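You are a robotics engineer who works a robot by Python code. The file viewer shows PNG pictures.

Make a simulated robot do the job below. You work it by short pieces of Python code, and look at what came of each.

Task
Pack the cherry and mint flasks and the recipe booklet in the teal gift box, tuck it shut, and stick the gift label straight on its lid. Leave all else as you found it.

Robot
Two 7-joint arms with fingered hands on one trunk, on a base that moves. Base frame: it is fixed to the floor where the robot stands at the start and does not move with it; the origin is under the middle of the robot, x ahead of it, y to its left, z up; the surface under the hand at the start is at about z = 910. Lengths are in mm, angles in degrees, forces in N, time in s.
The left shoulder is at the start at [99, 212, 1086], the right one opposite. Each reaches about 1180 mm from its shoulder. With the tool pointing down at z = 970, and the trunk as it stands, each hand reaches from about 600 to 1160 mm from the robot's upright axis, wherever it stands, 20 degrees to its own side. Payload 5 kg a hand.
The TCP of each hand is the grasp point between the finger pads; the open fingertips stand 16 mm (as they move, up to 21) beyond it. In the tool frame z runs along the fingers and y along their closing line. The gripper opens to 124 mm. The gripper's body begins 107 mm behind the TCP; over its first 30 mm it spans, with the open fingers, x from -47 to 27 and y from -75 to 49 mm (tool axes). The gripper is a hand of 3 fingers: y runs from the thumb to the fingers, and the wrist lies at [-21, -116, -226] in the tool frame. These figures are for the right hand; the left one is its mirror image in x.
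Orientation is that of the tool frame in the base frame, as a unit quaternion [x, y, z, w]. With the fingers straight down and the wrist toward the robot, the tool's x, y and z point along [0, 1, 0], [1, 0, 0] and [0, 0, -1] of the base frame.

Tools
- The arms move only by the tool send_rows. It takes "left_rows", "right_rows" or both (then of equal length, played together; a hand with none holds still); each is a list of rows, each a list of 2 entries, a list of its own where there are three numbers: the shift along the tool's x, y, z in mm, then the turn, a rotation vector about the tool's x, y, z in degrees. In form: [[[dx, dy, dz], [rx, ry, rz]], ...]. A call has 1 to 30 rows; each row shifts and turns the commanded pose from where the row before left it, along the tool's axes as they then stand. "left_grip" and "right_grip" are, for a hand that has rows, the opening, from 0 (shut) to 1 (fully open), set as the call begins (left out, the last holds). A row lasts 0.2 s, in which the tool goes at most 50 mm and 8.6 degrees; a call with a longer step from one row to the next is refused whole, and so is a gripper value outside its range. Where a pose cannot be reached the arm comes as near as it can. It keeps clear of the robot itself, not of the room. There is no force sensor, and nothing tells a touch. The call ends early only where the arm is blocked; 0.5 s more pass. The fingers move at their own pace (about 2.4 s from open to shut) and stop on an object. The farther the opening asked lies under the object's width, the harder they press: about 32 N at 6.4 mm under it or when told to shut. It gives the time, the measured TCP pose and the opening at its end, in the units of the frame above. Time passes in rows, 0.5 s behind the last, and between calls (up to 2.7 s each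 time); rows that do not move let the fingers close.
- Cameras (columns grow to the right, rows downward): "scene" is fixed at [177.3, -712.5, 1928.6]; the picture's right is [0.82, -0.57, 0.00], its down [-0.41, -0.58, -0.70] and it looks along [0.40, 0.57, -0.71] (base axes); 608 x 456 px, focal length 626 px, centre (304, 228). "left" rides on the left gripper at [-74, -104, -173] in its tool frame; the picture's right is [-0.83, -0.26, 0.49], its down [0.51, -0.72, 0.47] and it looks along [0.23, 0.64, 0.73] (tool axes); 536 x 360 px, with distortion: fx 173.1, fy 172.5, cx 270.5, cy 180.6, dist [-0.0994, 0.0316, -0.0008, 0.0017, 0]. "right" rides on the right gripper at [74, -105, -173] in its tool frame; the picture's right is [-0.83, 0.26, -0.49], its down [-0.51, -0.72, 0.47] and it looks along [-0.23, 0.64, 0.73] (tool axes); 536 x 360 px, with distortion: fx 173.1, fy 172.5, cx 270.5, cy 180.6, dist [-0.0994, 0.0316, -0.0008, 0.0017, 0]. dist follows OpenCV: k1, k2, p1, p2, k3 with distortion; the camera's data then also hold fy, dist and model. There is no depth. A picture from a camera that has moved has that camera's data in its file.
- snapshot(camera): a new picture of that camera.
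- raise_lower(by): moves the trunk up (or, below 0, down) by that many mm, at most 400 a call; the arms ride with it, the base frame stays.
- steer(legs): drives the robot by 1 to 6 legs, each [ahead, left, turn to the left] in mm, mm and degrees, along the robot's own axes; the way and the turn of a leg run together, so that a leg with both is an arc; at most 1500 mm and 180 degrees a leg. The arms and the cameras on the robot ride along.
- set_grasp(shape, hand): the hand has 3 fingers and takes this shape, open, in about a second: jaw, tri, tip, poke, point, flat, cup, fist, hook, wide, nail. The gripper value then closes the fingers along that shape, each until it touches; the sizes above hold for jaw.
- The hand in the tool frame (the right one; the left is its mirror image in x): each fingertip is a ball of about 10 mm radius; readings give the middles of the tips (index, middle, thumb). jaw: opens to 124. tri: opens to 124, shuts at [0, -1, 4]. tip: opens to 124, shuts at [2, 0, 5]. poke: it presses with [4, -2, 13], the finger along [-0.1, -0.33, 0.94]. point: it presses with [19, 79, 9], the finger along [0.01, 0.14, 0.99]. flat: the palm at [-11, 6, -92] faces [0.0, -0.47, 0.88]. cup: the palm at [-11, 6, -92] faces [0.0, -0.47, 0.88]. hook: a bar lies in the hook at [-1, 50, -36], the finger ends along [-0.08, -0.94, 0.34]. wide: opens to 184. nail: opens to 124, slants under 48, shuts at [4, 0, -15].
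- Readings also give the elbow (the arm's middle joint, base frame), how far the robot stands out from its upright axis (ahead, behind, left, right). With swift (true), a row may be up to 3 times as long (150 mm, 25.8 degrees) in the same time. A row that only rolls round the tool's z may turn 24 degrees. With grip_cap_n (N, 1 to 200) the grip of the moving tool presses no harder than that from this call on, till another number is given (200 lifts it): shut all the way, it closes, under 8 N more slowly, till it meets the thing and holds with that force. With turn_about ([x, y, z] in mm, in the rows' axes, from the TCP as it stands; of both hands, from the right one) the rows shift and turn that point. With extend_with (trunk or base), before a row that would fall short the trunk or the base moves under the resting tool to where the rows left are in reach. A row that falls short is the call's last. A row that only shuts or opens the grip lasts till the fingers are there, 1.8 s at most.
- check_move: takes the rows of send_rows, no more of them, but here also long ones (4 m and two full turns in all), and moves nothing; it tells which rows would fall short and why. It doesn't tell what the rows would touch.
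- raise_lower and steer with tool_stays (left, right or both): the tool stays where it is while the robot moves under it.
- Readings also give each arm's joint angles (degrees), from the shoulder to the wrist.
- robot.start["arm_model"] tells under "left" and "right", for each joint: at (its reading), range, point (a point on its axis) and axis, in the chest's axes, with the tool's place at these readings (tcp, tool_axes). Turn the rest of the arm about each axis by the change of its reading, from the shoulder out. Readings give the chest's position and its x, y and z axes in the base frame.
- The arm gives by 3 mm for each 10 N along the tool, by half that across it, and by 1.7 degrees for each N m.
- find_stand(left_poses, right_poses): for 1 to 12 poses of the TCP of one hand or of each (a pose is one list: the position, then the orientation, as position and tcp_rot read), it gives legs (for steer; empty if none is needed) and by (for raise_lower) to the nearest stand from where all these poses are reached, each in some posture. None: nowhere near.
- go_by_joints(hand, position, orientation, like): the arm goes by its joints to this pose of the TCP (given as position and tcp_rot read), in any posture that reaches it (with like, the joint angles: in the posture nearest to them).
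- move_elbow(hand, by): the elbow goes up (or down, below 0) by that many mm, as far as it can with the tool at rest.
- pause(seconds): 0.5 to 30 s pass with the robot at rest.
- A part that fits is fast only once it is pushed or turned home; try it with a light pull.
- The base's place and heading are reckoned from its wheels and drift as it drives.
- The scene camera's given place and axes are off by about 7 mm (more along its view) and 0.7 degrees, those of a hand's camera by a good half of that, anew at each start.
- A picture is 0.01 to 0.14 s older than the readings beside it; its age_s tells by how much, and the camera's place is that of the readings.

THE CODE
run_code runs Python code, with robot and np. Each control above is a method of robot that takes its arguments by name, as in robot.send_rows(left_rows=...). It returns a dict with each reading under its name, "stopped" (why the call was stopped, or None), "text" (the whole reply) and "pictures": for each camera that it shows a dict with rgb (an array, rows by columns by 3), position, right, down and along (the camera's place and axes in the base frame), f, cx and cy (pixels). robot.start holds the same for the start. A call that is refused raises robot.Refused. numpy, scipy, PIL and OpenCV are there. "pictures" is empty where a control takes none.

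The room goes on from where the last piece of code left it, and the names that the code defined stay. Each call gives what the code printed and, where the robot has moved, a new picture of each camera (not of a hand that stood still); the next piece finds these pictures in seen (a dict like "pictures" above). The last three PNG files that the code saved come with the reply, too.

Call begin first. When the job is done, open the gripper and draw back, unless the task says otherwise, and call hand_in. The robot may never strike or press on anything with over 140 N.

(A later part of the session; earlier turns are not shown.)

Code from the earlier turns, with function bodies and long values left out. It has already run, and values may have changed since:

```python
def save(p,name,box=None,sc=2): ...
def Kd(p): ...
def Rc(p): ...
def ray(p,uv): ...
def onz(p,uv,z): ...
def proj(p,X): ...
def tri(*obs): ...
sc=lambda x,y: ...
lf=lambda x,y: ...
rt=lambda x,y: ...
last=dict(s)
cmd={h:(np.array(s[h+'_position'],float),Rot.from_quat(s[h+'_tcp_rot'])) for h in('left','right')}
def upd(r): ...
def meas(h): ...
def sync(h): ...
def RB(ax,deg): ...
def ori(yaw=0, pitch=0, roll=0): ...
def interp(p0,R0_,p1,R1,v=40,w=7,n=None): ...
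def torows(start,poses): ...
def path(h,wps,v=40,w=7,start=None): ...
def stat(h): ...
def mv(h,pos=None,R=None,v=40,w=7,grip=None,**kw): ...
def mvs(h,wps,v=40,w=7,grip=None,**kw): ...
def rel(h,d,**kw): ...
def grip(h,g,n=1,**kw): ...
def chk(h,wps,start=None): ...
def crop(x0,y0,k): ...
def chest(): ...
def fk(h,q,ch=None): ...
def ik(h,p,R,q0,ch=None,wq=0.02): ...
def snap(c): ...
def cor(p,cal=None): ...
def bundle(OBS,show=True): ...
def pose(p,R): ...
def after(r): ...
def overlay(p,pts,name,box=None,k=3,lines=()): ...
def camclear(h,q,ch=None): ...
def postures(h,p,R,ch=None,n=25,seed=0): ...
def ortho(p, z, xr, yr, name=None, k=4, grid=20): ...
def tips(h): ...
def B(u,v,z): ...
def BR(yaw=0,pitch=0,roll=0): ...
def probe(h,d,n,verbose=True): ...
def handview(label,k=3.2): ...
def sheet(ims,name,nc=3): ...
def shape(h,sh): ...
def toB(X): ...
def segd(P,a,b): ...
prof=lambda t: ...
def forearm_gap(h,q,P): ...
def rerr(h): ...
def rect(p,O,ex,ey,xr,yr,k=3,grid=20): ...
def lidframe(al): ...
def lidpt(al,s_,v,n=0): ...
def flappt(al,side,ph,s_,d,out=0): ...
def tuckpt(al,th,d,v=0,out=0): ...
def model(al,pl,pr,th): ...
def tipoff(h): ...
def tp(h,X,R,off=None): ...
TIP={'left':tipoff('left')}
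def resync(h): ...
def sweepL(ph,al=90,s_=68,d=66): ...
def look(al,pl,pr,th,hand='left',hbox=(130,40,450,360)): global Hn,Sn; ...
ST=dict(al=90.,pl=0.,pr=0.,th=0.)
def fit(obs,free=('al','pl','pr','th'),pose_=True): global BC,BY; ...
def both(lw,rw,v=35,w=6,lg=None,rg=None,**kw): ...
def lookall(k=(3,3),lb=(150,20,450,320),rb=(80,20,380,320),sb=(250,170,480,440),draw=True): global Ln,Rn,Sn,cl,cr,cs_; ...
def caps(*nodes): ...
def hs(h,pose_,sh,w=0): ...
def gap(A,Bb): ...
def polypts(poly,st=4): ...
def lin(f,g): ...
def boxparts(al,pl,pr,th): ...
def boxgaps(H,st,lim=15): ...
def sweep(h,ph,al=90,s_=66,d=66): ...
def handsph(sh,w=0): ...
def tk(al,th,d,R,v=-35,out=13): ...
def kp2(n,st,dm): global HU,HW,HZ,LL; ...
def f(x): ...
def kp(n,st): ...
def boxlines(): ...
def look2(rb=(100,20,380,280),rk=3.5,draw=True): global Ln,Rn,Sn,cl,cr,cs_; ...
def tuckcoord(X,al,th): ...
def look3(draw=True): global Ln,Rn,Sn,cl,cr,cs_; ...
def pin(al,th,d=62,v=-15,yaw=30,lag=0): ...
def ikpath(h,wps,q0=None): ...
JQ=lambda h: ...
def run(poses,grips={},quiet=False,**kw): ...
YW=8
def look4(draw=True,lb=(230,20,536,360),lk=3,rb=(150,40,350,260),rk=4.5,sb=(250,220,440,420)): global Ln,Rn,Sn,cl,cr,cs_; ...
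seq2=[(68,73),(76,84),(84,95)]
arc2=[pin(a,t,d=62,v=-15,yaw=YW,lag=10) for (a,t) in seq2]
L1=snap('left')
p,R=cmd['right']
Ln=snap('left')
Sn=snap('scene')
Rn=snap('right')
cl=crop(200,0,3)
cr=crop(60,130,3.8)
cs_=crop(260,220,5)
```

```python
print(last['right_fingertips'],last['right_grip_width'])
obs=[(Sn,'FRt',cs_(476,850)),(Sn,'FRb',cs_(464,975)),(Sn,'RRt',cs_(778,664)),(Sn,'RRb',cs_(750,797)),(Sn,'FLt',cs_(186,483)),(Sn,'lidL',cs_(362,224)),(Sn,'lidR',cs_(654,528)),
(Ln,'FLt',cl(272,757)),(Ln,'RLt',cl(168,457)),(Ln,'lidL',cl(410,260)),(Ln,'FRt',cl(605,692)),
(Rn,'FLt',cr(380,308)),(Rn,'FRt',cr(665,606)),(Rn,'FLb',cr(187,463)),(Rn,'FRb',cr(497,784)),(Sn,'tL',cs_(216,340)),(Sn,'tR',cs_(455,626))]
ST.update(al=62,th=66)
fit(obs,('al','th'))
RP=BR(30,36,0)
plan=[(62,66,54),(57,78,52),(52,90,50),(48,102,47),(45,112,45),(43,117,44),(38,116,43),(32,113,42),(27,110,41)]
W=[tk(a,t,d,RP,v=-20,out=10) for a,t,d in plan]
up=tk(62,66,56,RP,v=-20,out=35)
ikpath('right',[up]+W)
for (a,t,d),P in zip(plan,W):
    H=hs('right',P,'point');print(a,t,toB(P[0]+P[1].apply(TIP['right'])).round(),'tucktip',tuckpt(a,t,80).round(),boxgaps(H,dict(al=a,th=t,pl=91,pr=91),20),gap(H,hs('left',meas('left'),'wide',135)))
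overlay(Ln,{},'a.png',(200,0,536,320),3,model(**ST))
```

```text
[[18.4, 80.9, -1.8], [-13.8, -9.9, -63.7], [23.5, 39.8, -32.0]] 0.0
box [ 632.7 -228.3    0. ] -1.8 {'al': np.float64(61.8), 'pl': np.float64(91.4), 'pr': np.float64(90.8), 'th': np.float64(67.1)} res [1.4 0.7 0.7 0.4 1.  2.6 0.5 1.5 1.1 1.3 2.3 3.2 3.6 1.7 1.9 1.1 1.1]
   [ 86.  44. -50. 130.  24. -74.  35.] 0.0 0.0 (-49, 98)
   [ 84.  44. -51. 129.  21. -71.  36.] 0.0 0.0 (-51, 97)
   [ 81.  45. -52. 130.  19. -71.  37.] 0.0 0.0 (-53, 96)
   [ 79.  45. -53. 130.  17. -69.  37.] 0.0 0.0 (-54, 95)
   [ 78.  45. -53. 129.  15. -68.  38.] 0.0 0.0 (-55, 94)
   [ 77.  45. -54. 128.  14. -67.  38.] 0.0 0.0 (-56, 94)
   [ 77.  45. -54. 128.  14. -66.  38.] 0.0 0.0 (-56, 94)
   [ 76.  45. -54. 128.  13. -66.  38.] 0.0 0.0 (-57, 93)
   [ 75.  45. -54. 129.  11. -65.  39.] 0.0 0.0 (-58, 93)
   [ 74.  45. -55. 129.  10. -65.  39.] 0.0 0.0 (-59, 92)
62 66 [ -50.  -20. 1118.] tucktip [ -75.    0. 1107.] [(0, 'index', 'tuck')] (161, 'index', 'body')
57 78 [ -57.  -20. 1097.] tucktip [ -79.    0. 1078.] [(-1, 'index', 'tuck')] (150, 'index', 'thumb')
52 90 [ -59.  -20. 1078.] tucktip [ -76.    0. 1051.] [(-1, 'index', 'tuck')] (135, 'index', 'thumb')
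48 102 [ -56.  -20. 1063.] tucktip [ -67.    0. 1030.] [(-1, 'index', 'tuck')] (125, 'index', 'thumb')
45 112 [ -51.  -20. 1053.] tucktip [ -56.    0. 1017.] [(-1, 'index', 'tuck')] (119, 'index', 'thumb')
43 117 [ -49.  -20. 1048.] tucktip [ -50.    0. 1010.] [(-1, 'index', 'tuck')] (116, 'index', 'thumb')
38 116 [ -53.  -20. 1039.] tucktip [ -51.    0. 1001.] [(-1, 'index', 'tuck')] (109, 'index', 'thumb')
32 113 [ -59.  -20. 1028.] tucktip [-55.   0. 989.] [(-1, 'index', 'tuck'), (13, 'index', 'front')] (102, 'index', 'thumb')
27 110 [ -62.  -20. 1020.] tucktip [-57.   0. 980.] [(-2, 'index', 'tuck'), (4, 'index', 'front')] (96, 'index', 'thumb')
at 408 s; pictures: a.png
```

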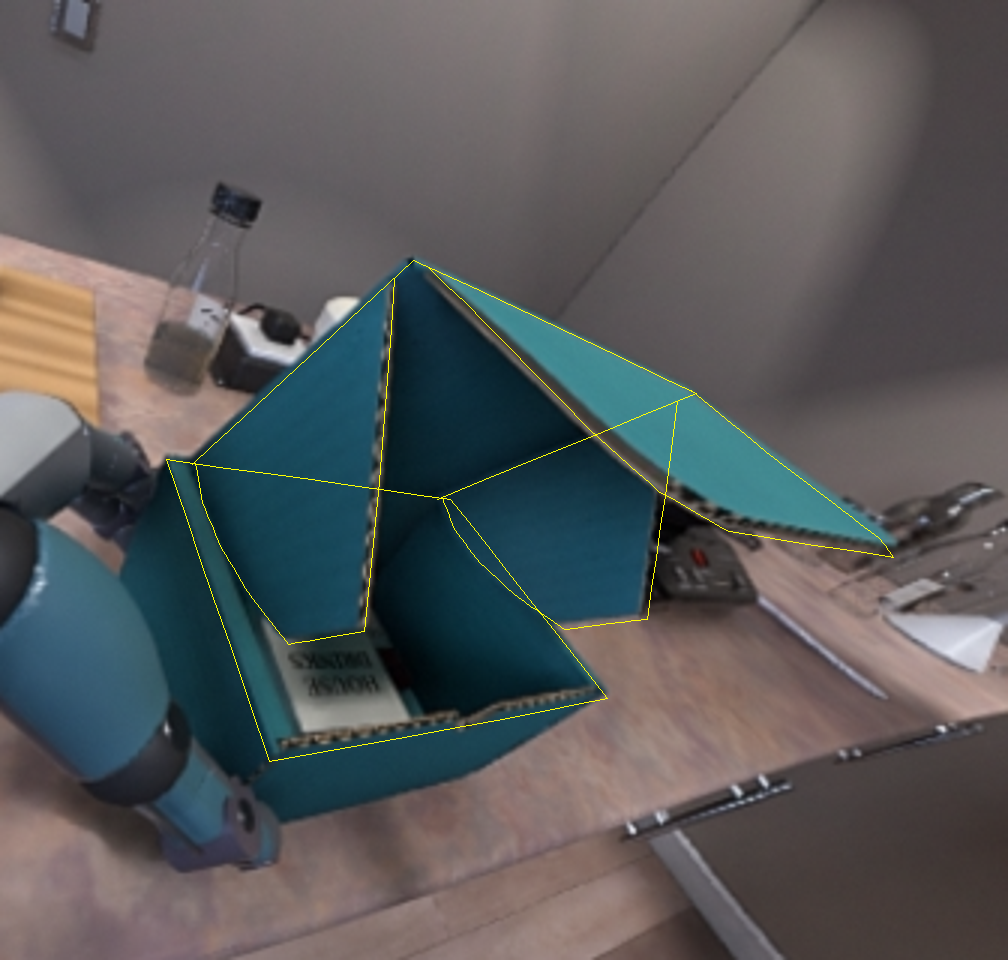

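```python
TIP['right']=np.array([18.4,80.5,-1.2])
W=[tk(a,t,d,RP,v=-20,out=10) for a,t,d in plan]
up=tk(62,66,55,RP,v=-20,out=35)
mvs('right',[tp('right',B(-90,-20,1180),BR(27,45,0))+(20,),up+(15,)])
r=mvs('right',[w+(7,) for w in W[:4]])
ST.update(al=48,th=100)
look4(lb=(200,0,536,320),rb=(130,80,350,300),rk=4,sb=(250,220,440,420))
```

```text
right t 410.0 pos [ 528.  -300.4 1106.7] err [-1.6  0.9 -0.1] rot err [-0.  0.  0.] w 119.0 J [ 86.6  44.3 -51.6 129.7  23.9 -73.1  36. ] elb [ 193.5 -750.4 1054. ]
right t 413.3 pos [ 525.4 -301.1 1027.1] err [-1.   0.1  0.9] rot err [ 0.1 -0.2  0.2] w 119.0 J [ 78.3  45.6 -54.  129.7  14.6 -67.1  38.4] elb [ 158.3 -757.3 1013.3]
at 413 s; pictures: scene, right, a.png, b.png, c.png
```

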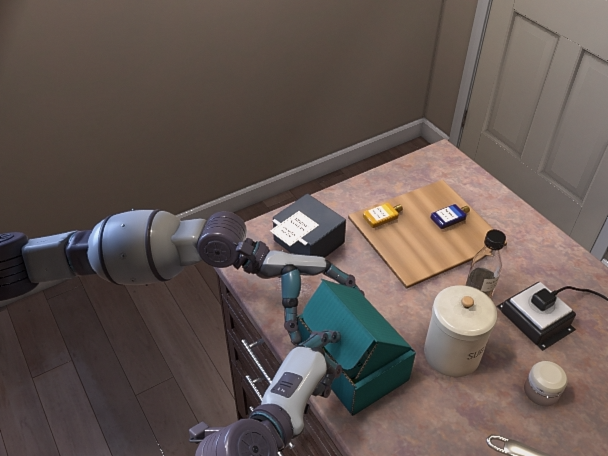

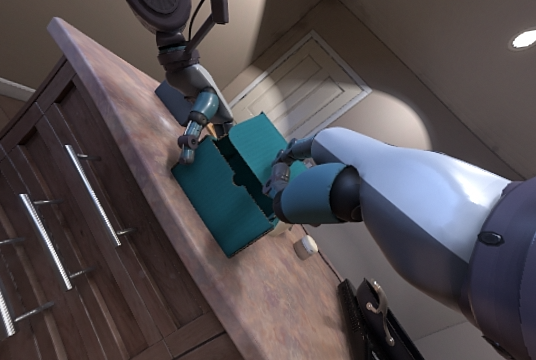

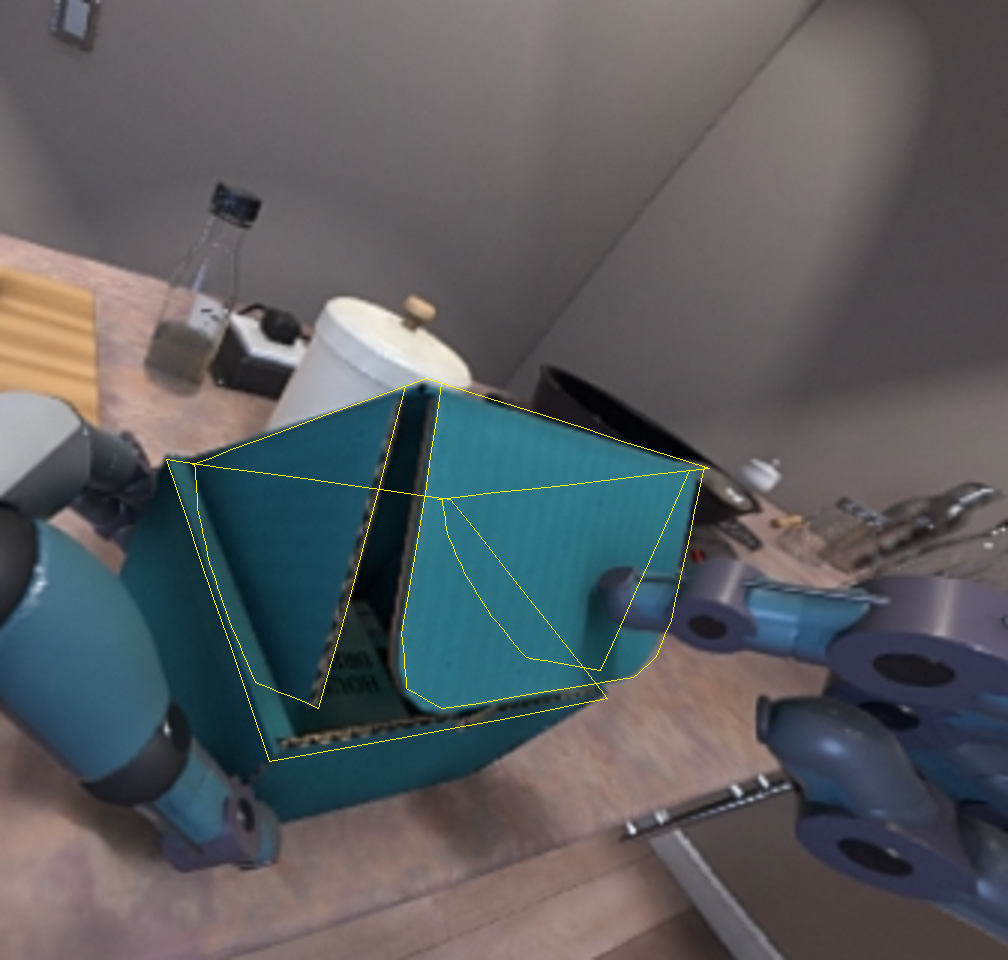

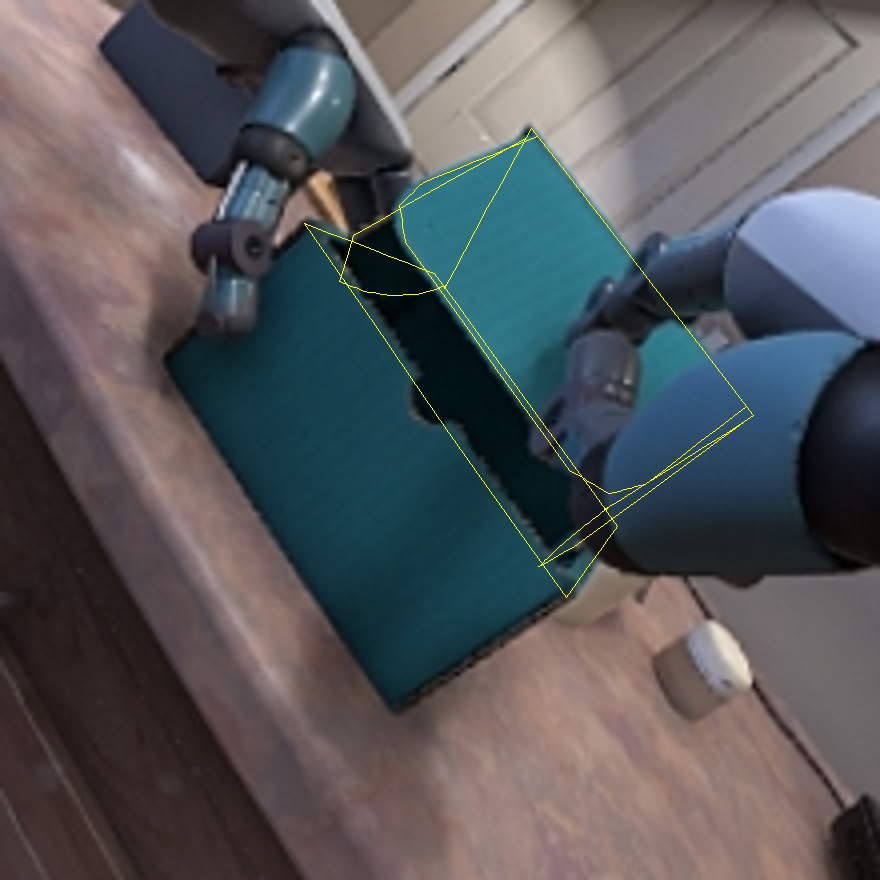

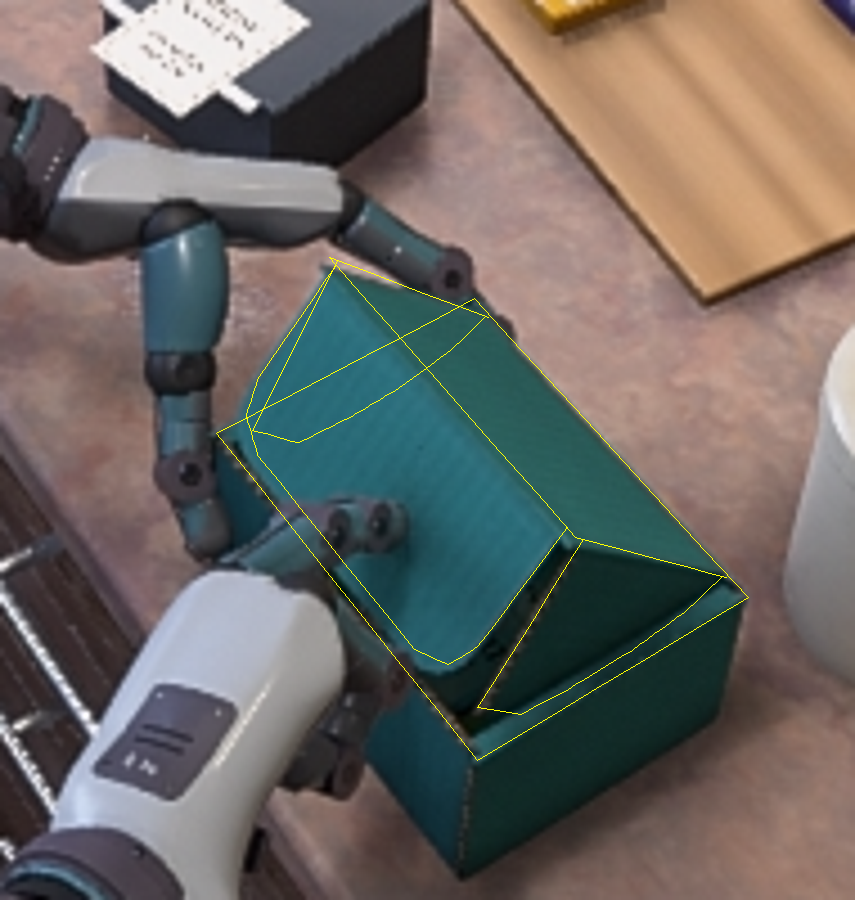

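```python
r=mvs('right',[w+(6,) for w in W[4:6]])
ST.update(al=42.5,th=115)
look4(lb=(240,90,480,300),lk=4,rb=(150,90,330,280),rk=5,sb=(260,240,430,420))
```

```text
right t 414.4 pos [ 531.5 -301.2 1012.3] err [-1.2  0.2  1.1] rot err [ 0.1 -0.3  0.3] w 0.0 J [ 77.1  45.4 -54.3 128.4  13.2 -65.3  38.4] elb [ 150.8 -758.9 1007.2]
at 414 s; pictures: scene, right, a.png, b.png, c.png
```

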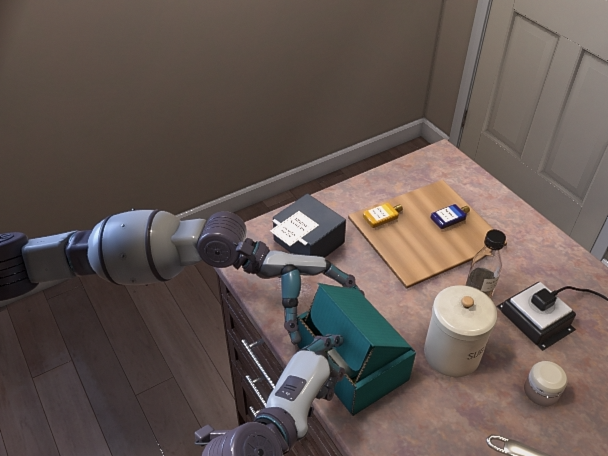

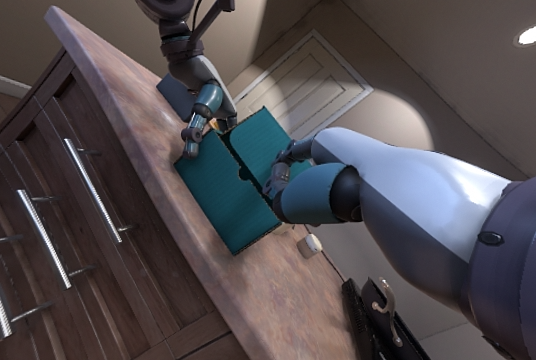

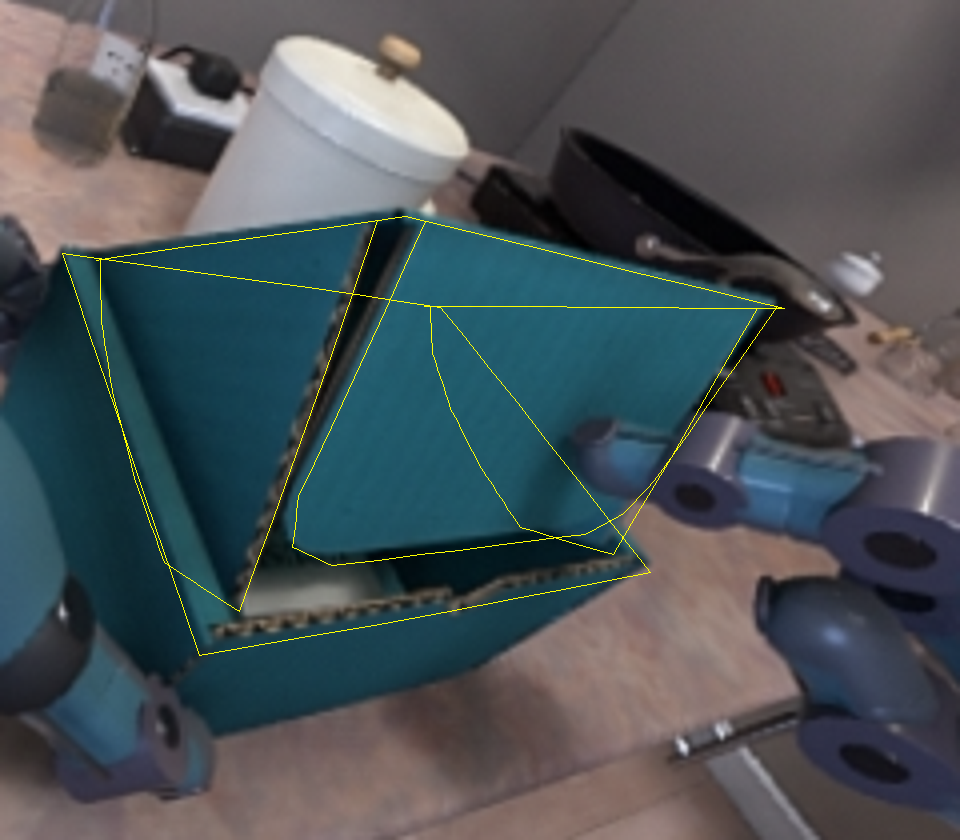

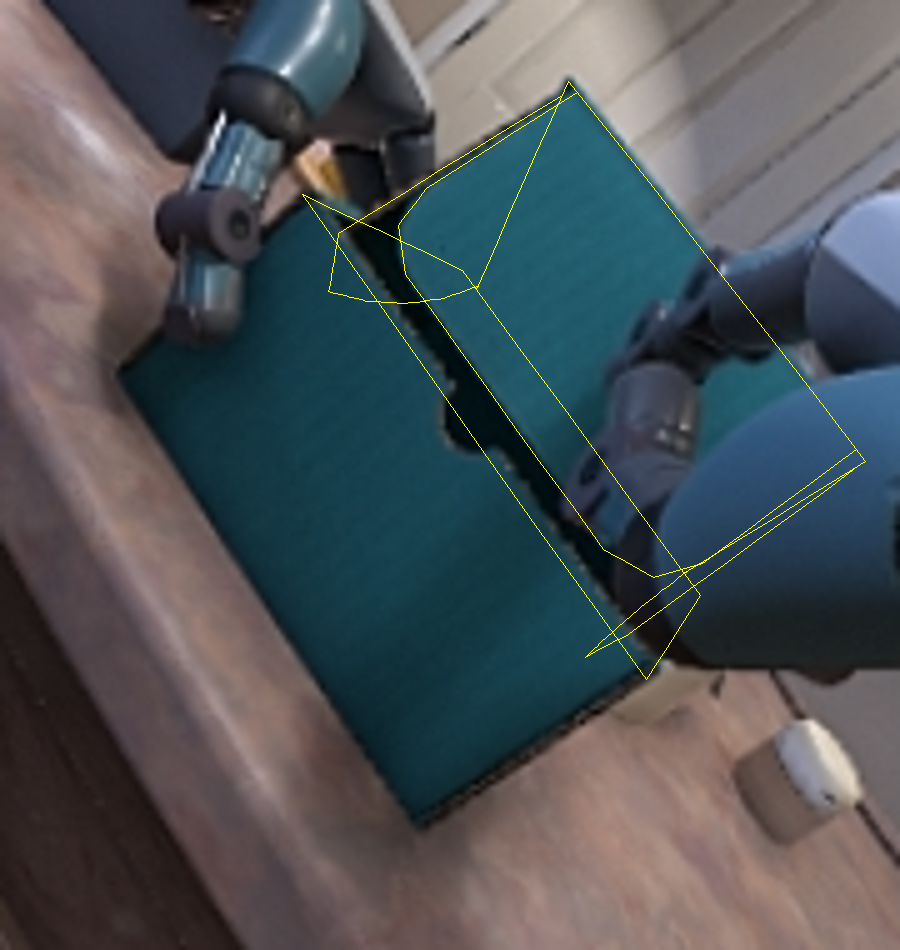

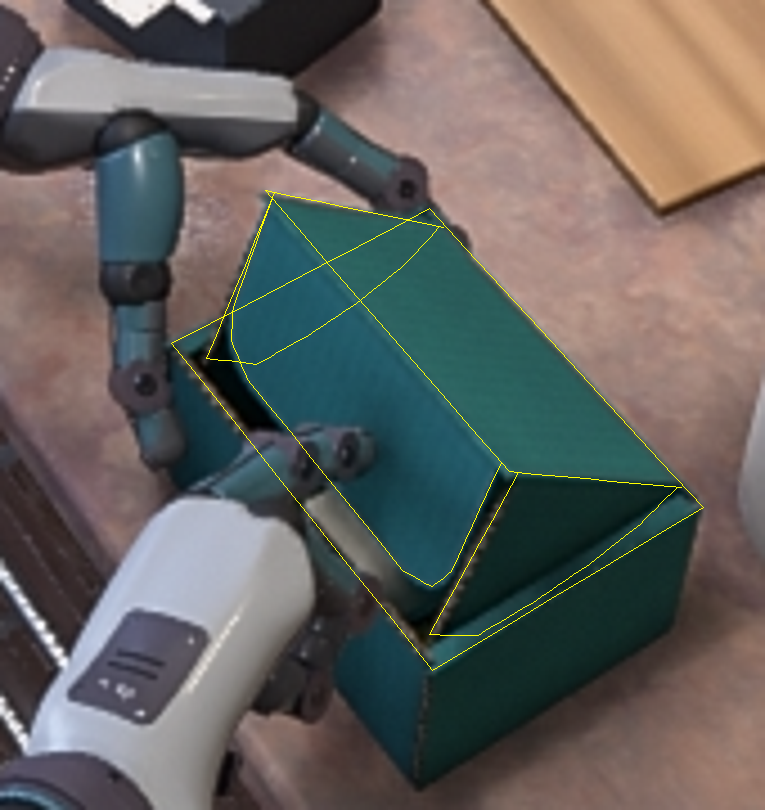

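```python
W2=[tk(a,t,d,RP,v=-20,out=10) for a,t,d in [(38,115,43),(32,112,42),(26,108,40)]]
r=mvs('right',[w+(6,) for w in W2])
ST.update(al=27,th=107)
look4(lb=(240,90,480,300),lk=4,rb=(150,90,330,280),rk=5,sb=(260,240,430,420))
```

```text
right t 416.1 pos [ 516.9 -299.7  982.7] err [-1.3  1.3  0.4] rot err [ 0.1 -0.4  0.2] w 0.0 J [ 74.1  46.2 -55.7 129.4   9.2 -64.4  40.4] elb [ 140.1 -762.7  995.7]
at 416 s; pictures: scene, right, a.png, b.png, c.png
```

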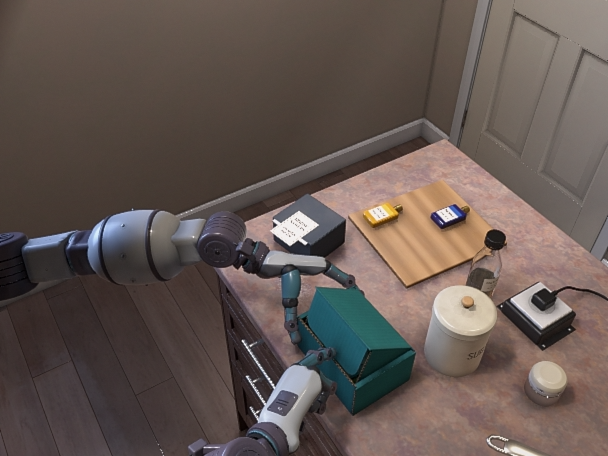

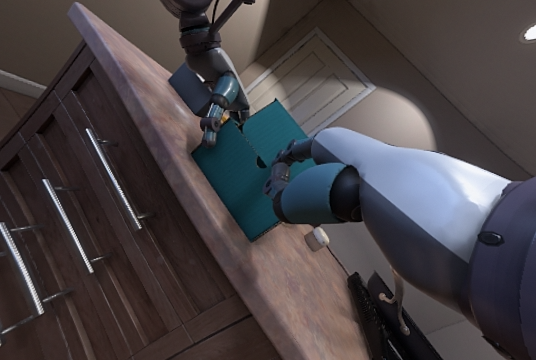

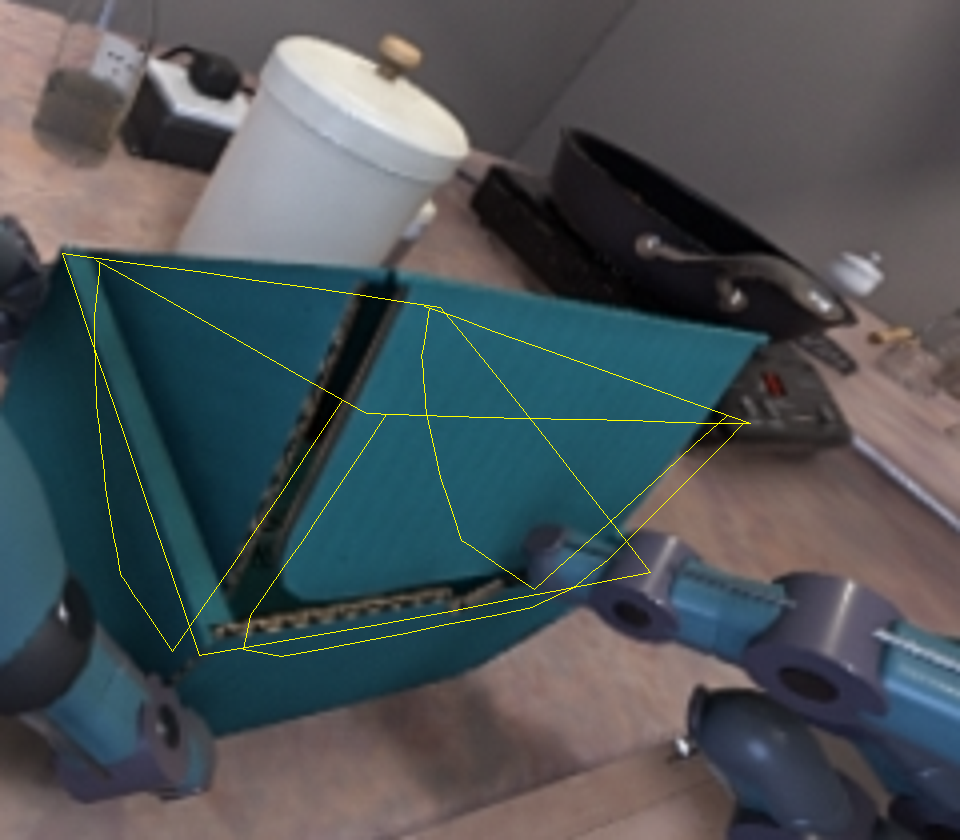

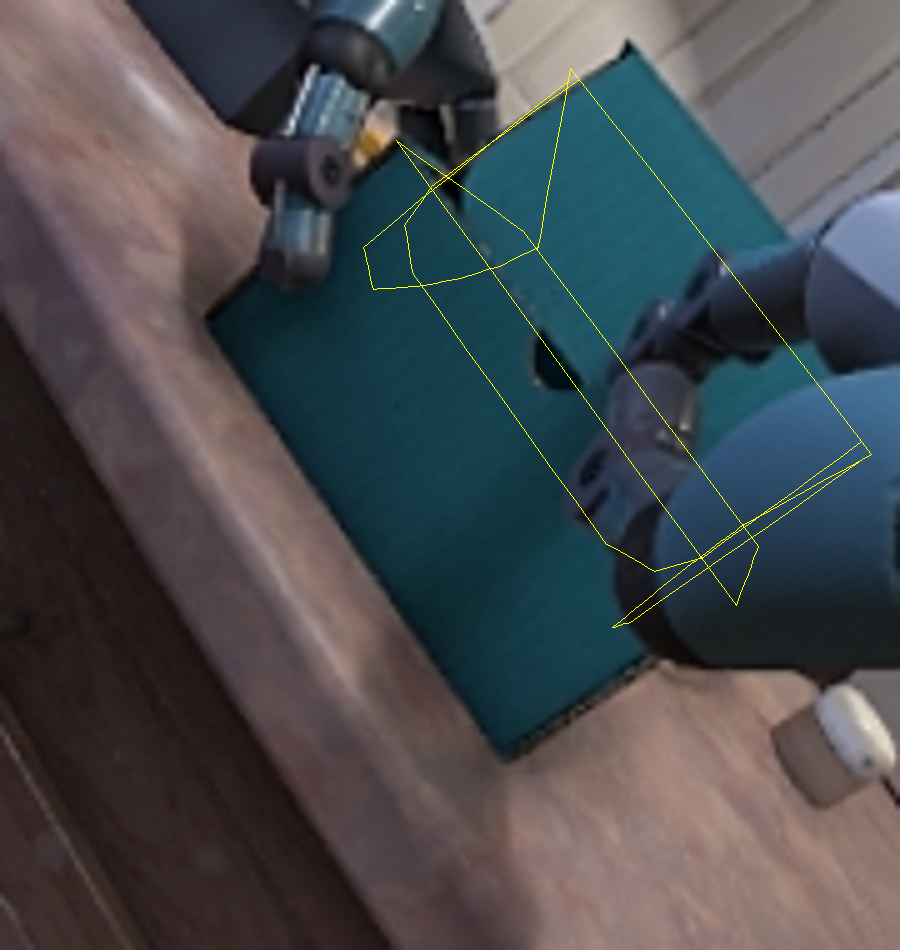

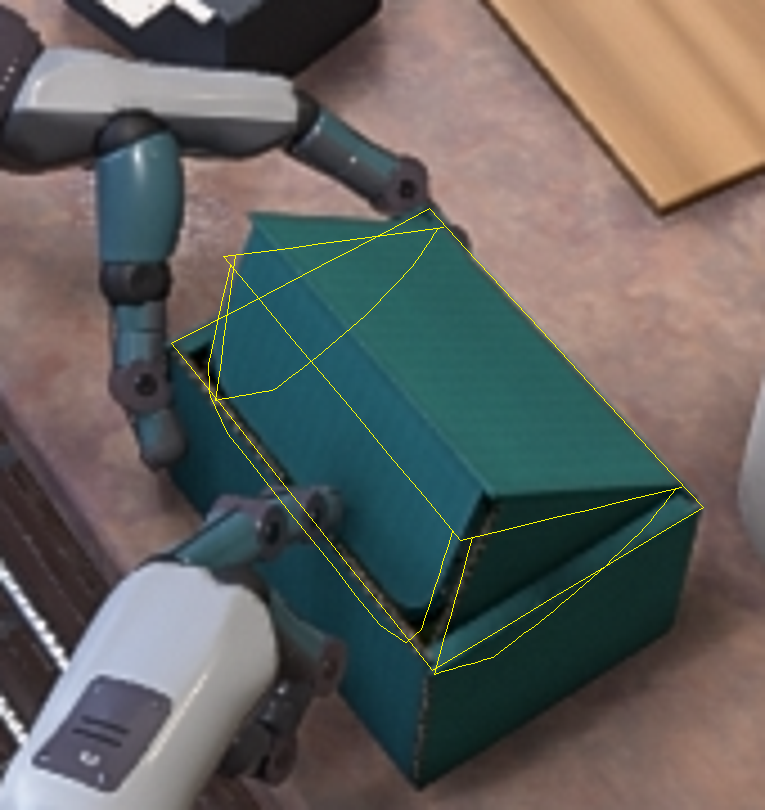

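```python
obs=[(Sn,'lidL',cs_(249,213)),(Sn,'lidR',cs_(495,497)),(Ln,'lidL',cl(385,271)),(Ln,'lidR',cl(768,337)),(Rn,'lidL',cr(630,41))]
ST.update(al=37.5,th=111);fit(obs,('al',),pose_=False)
p,R=meas('right');X=toB(p+R.apply(last['right_fingertips'][0]));print(X,[ (t,np.round(tuckcoord(X,ST['al'],t),1),tuckpt(ST['al'],t,80).round(1)) for t in(108,111,114)])
m=model(**ST)
overlay(Ln,{},'a.png',(280,190,420,270),7,m);overlay(Rn,{},'b.png',(215,110,295,190),11,());overlay(Sn,{},'c.png',(290,290,390,400),8,())
```

```text
box [ 632.7 -228.3    0. ] -1.8 {'al': np.float64(38.3), 'pl': np.float64(91.4), 'pr': np.float64(90.8), 'th': 111} res [1.2 1.4 3.6 3.  0.5]
[ -67.   -18.6 1017.1] [(108, array([69.8,  9.1]), array([ -62. ,    0. , 1004.5])), (111, array([69.3, 12.7]), array([ -58.1,    0. , 1003.1])), (114, array([68.5, 16.3]), array([ -54.,    0., 1002.]))]
at 416 s; pictures: a.png, b.png, c.png
```

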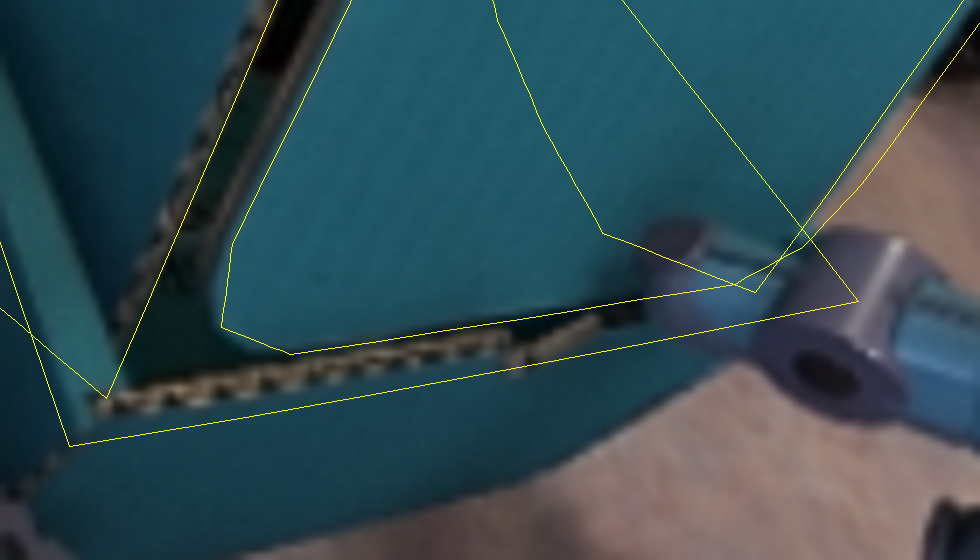

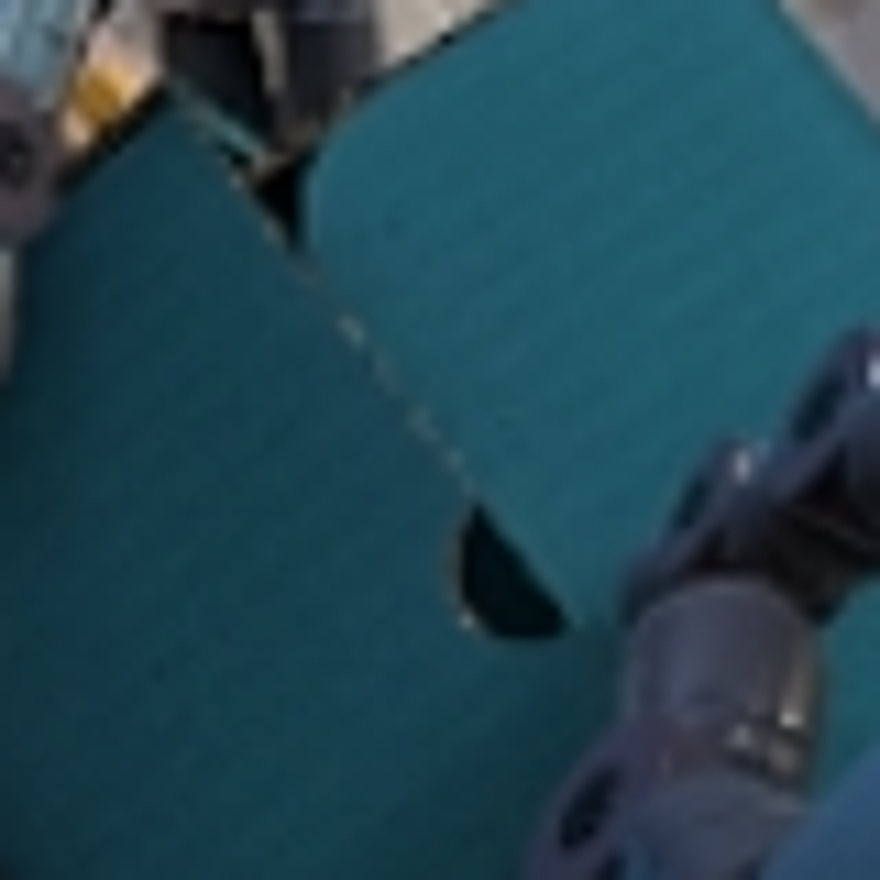

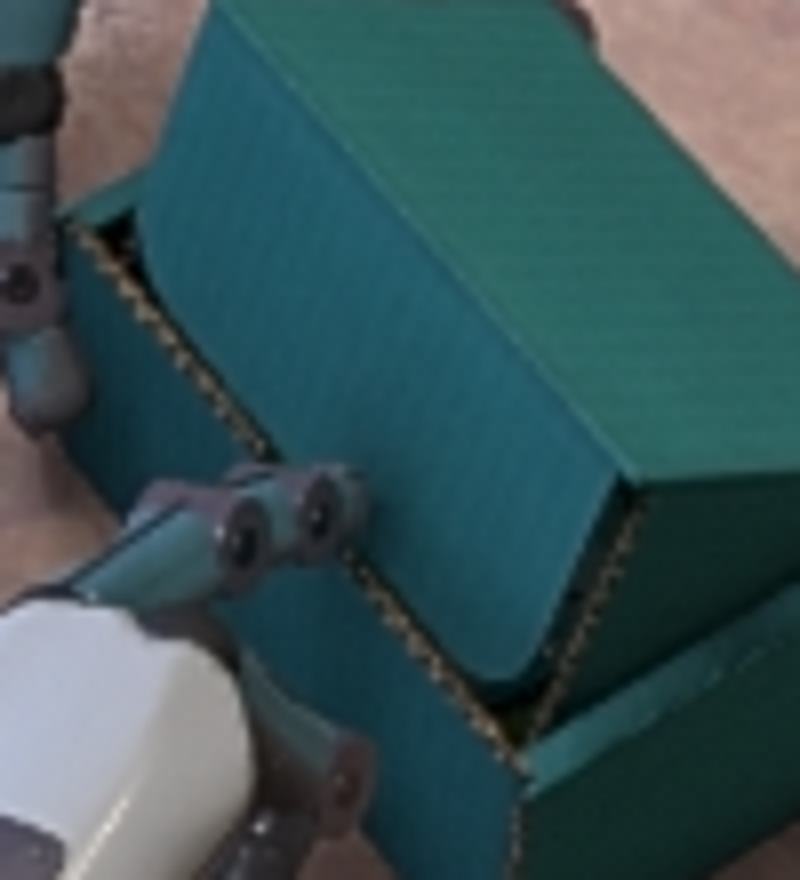

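```python
rel('right',[2,0,-1],v=3)
rel('right',[-10,0,-0.5],v=3)
rel('right',[-12,0,8],v=8)
look4(lb=(240,90,480,300),lk=4,rb=(190,90,310,210),rk=7,sb=(260,240,430,420),draw=False)
```

```text
right t 417.1 pos [ 519.6 -301.2  980.8] err [-0.6 -0.2 -0.5] rot err [ 0.  -0.2  0.2] w 0.0 J [ 74.1  46.1 -55.7 129.    9.3 -64.   40.2] elb [ 137.3 -762.9  989.8]
right t 418.4 pos [ 511.  -300.5  980.7] err [ 0.8  0.5 -0.1] rot err [-0.  -0.2  0.1] w 119.2 J [ 73.5  46.3 -55.6 130.4   8.8 -65.1  40.5] elb [ 134.4 -761.3  988.3]
right t 419.2 pos [ 496.9 -300.7  987.7] err [-1.3  0.3 -1.1] rot err [-0.  -0.2  0.1] w 119.2 J [ 73.4  46.7 -55.2 132.4   9.1 -66.7  40.7] elb [ 133.5 -765.5  991.8]
at 419 s; pictures: scene, right, a.png, b.png, c.png
```

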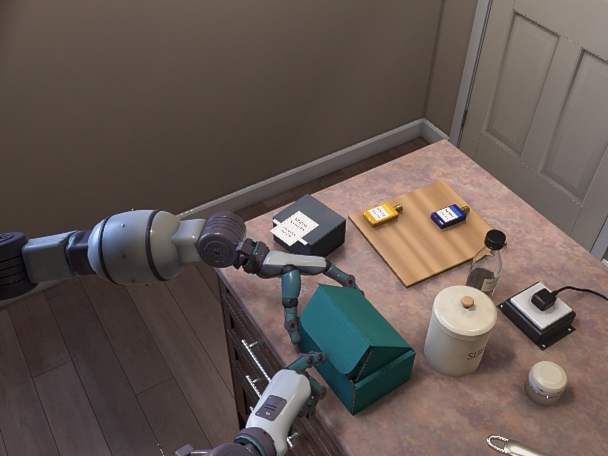

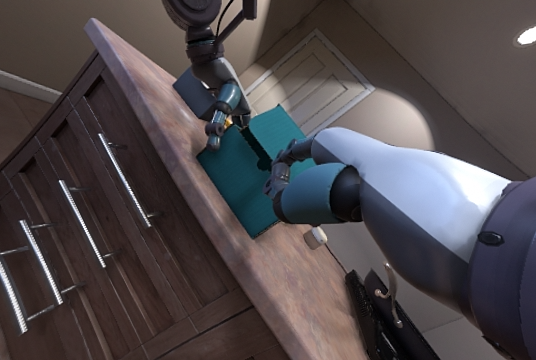

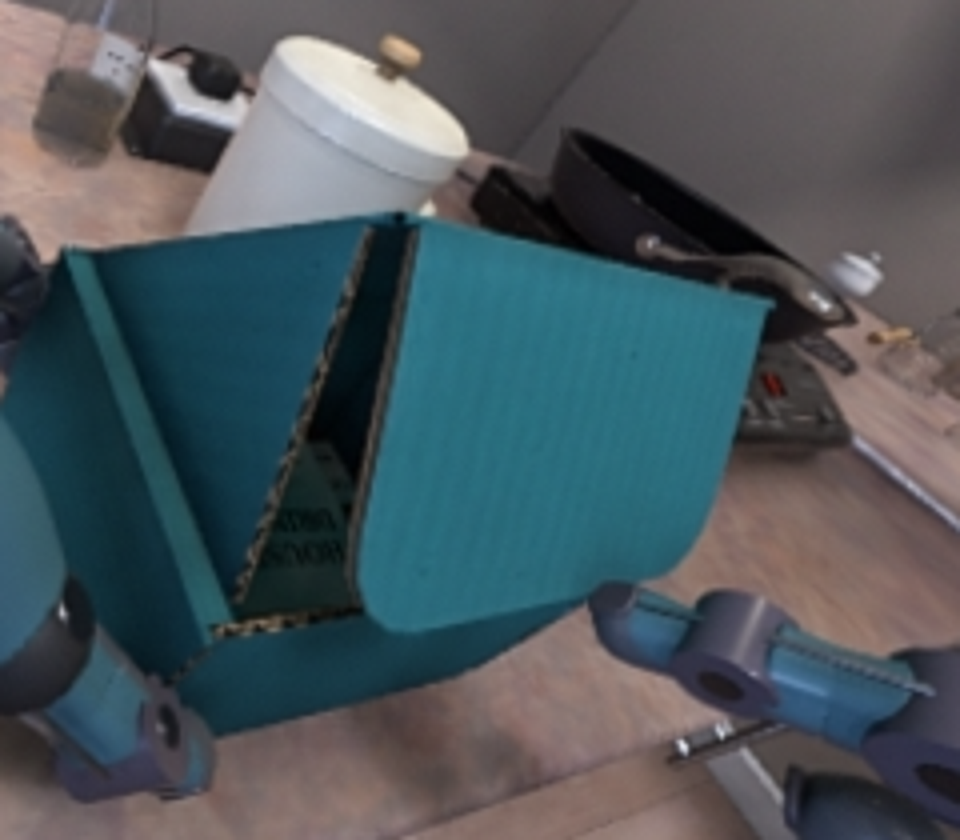

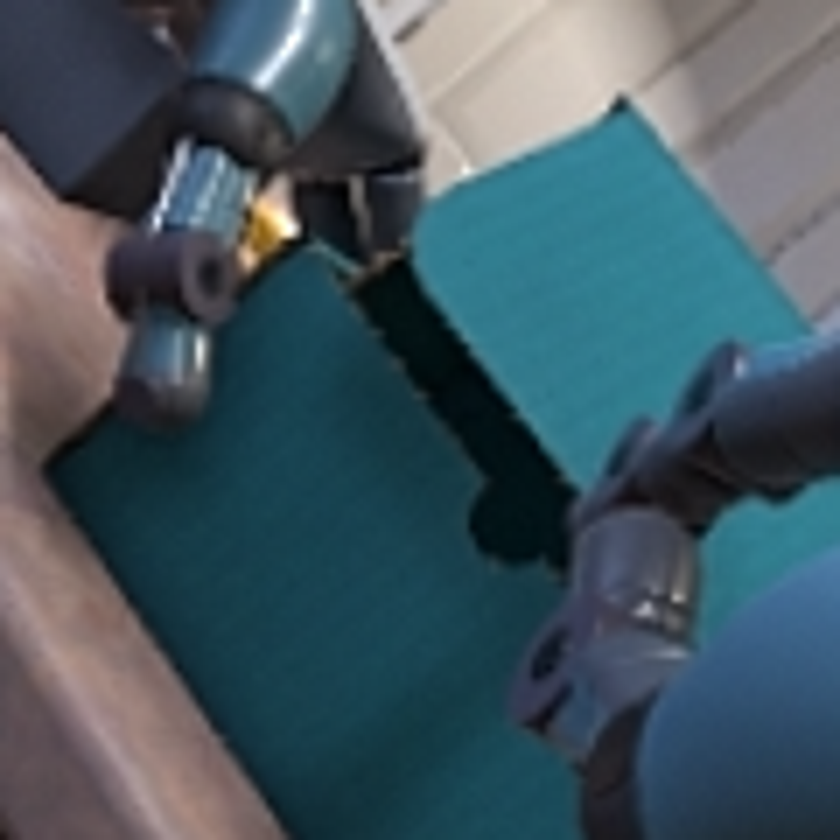

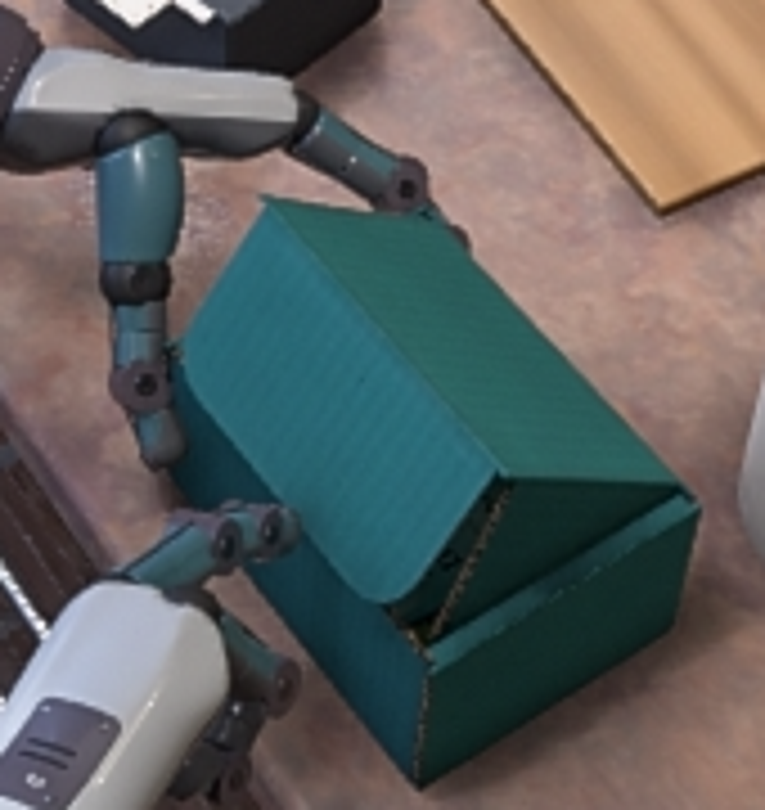

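```python
mvs('right',[tp('right',B(-105,-20,1045),RP)+(8,),tp('right',B(-130,-20,1090),RP)+(15,),tp('right',B(-100,-15,1190),BR(15,25,0))+(25,)])
mv('right',B(-70,-8,1180),BR(0,10,0),v=25)
shape('right','jaw');grip('right',36/124,n=9,grip_cap_n=30)
print(last['right_fingertips'],last['right_grip_width'])
look4(lb=(200,0,536,320),lk=3,rb=(130,130,380,360),rk=4,sb=(260,220,440,420),draw=False)
```

```text
right t 422.3 pos [ 465.3 -275.7 1158.2] err [-0.1  1.   0.1] rot err [-0.1 -0.1  0.1] w 0.0 J [  91.8   34.   -46.4  133.8   29.6 -101.3   48.9] elb [ 249.7 -684.2 1063.6]
right t 423.9 pos [ 561.8 -234.  1179.7] err [-0.7  0.1 -0.3] rot err [ 0.  -0.1 -0.1] w 0.0 J [ 103.2   23.3  -50.8  109.4   36.7 -108.3   58.3] elb [ 311.  -600.3 1127.6]
right t 428.2 pos [ 561.9 -233.8 1179.6] err [-0.6  0.3 -0.4] rot err [ 0.1 -0.1  0. ] w 36.0 J [ 103.2   23.3  -50.8  109.5   36.6 -108.2   58.3] elb [ 309.8 -601.7 1126.2]
[[8.0, 26.4, 5.0], [-15.4, 26.5, 4.2], [0.2, -29.4, 2.6]] 36.0
at 428 s; pictures: scene, right, a.png, b.png, c.png
```

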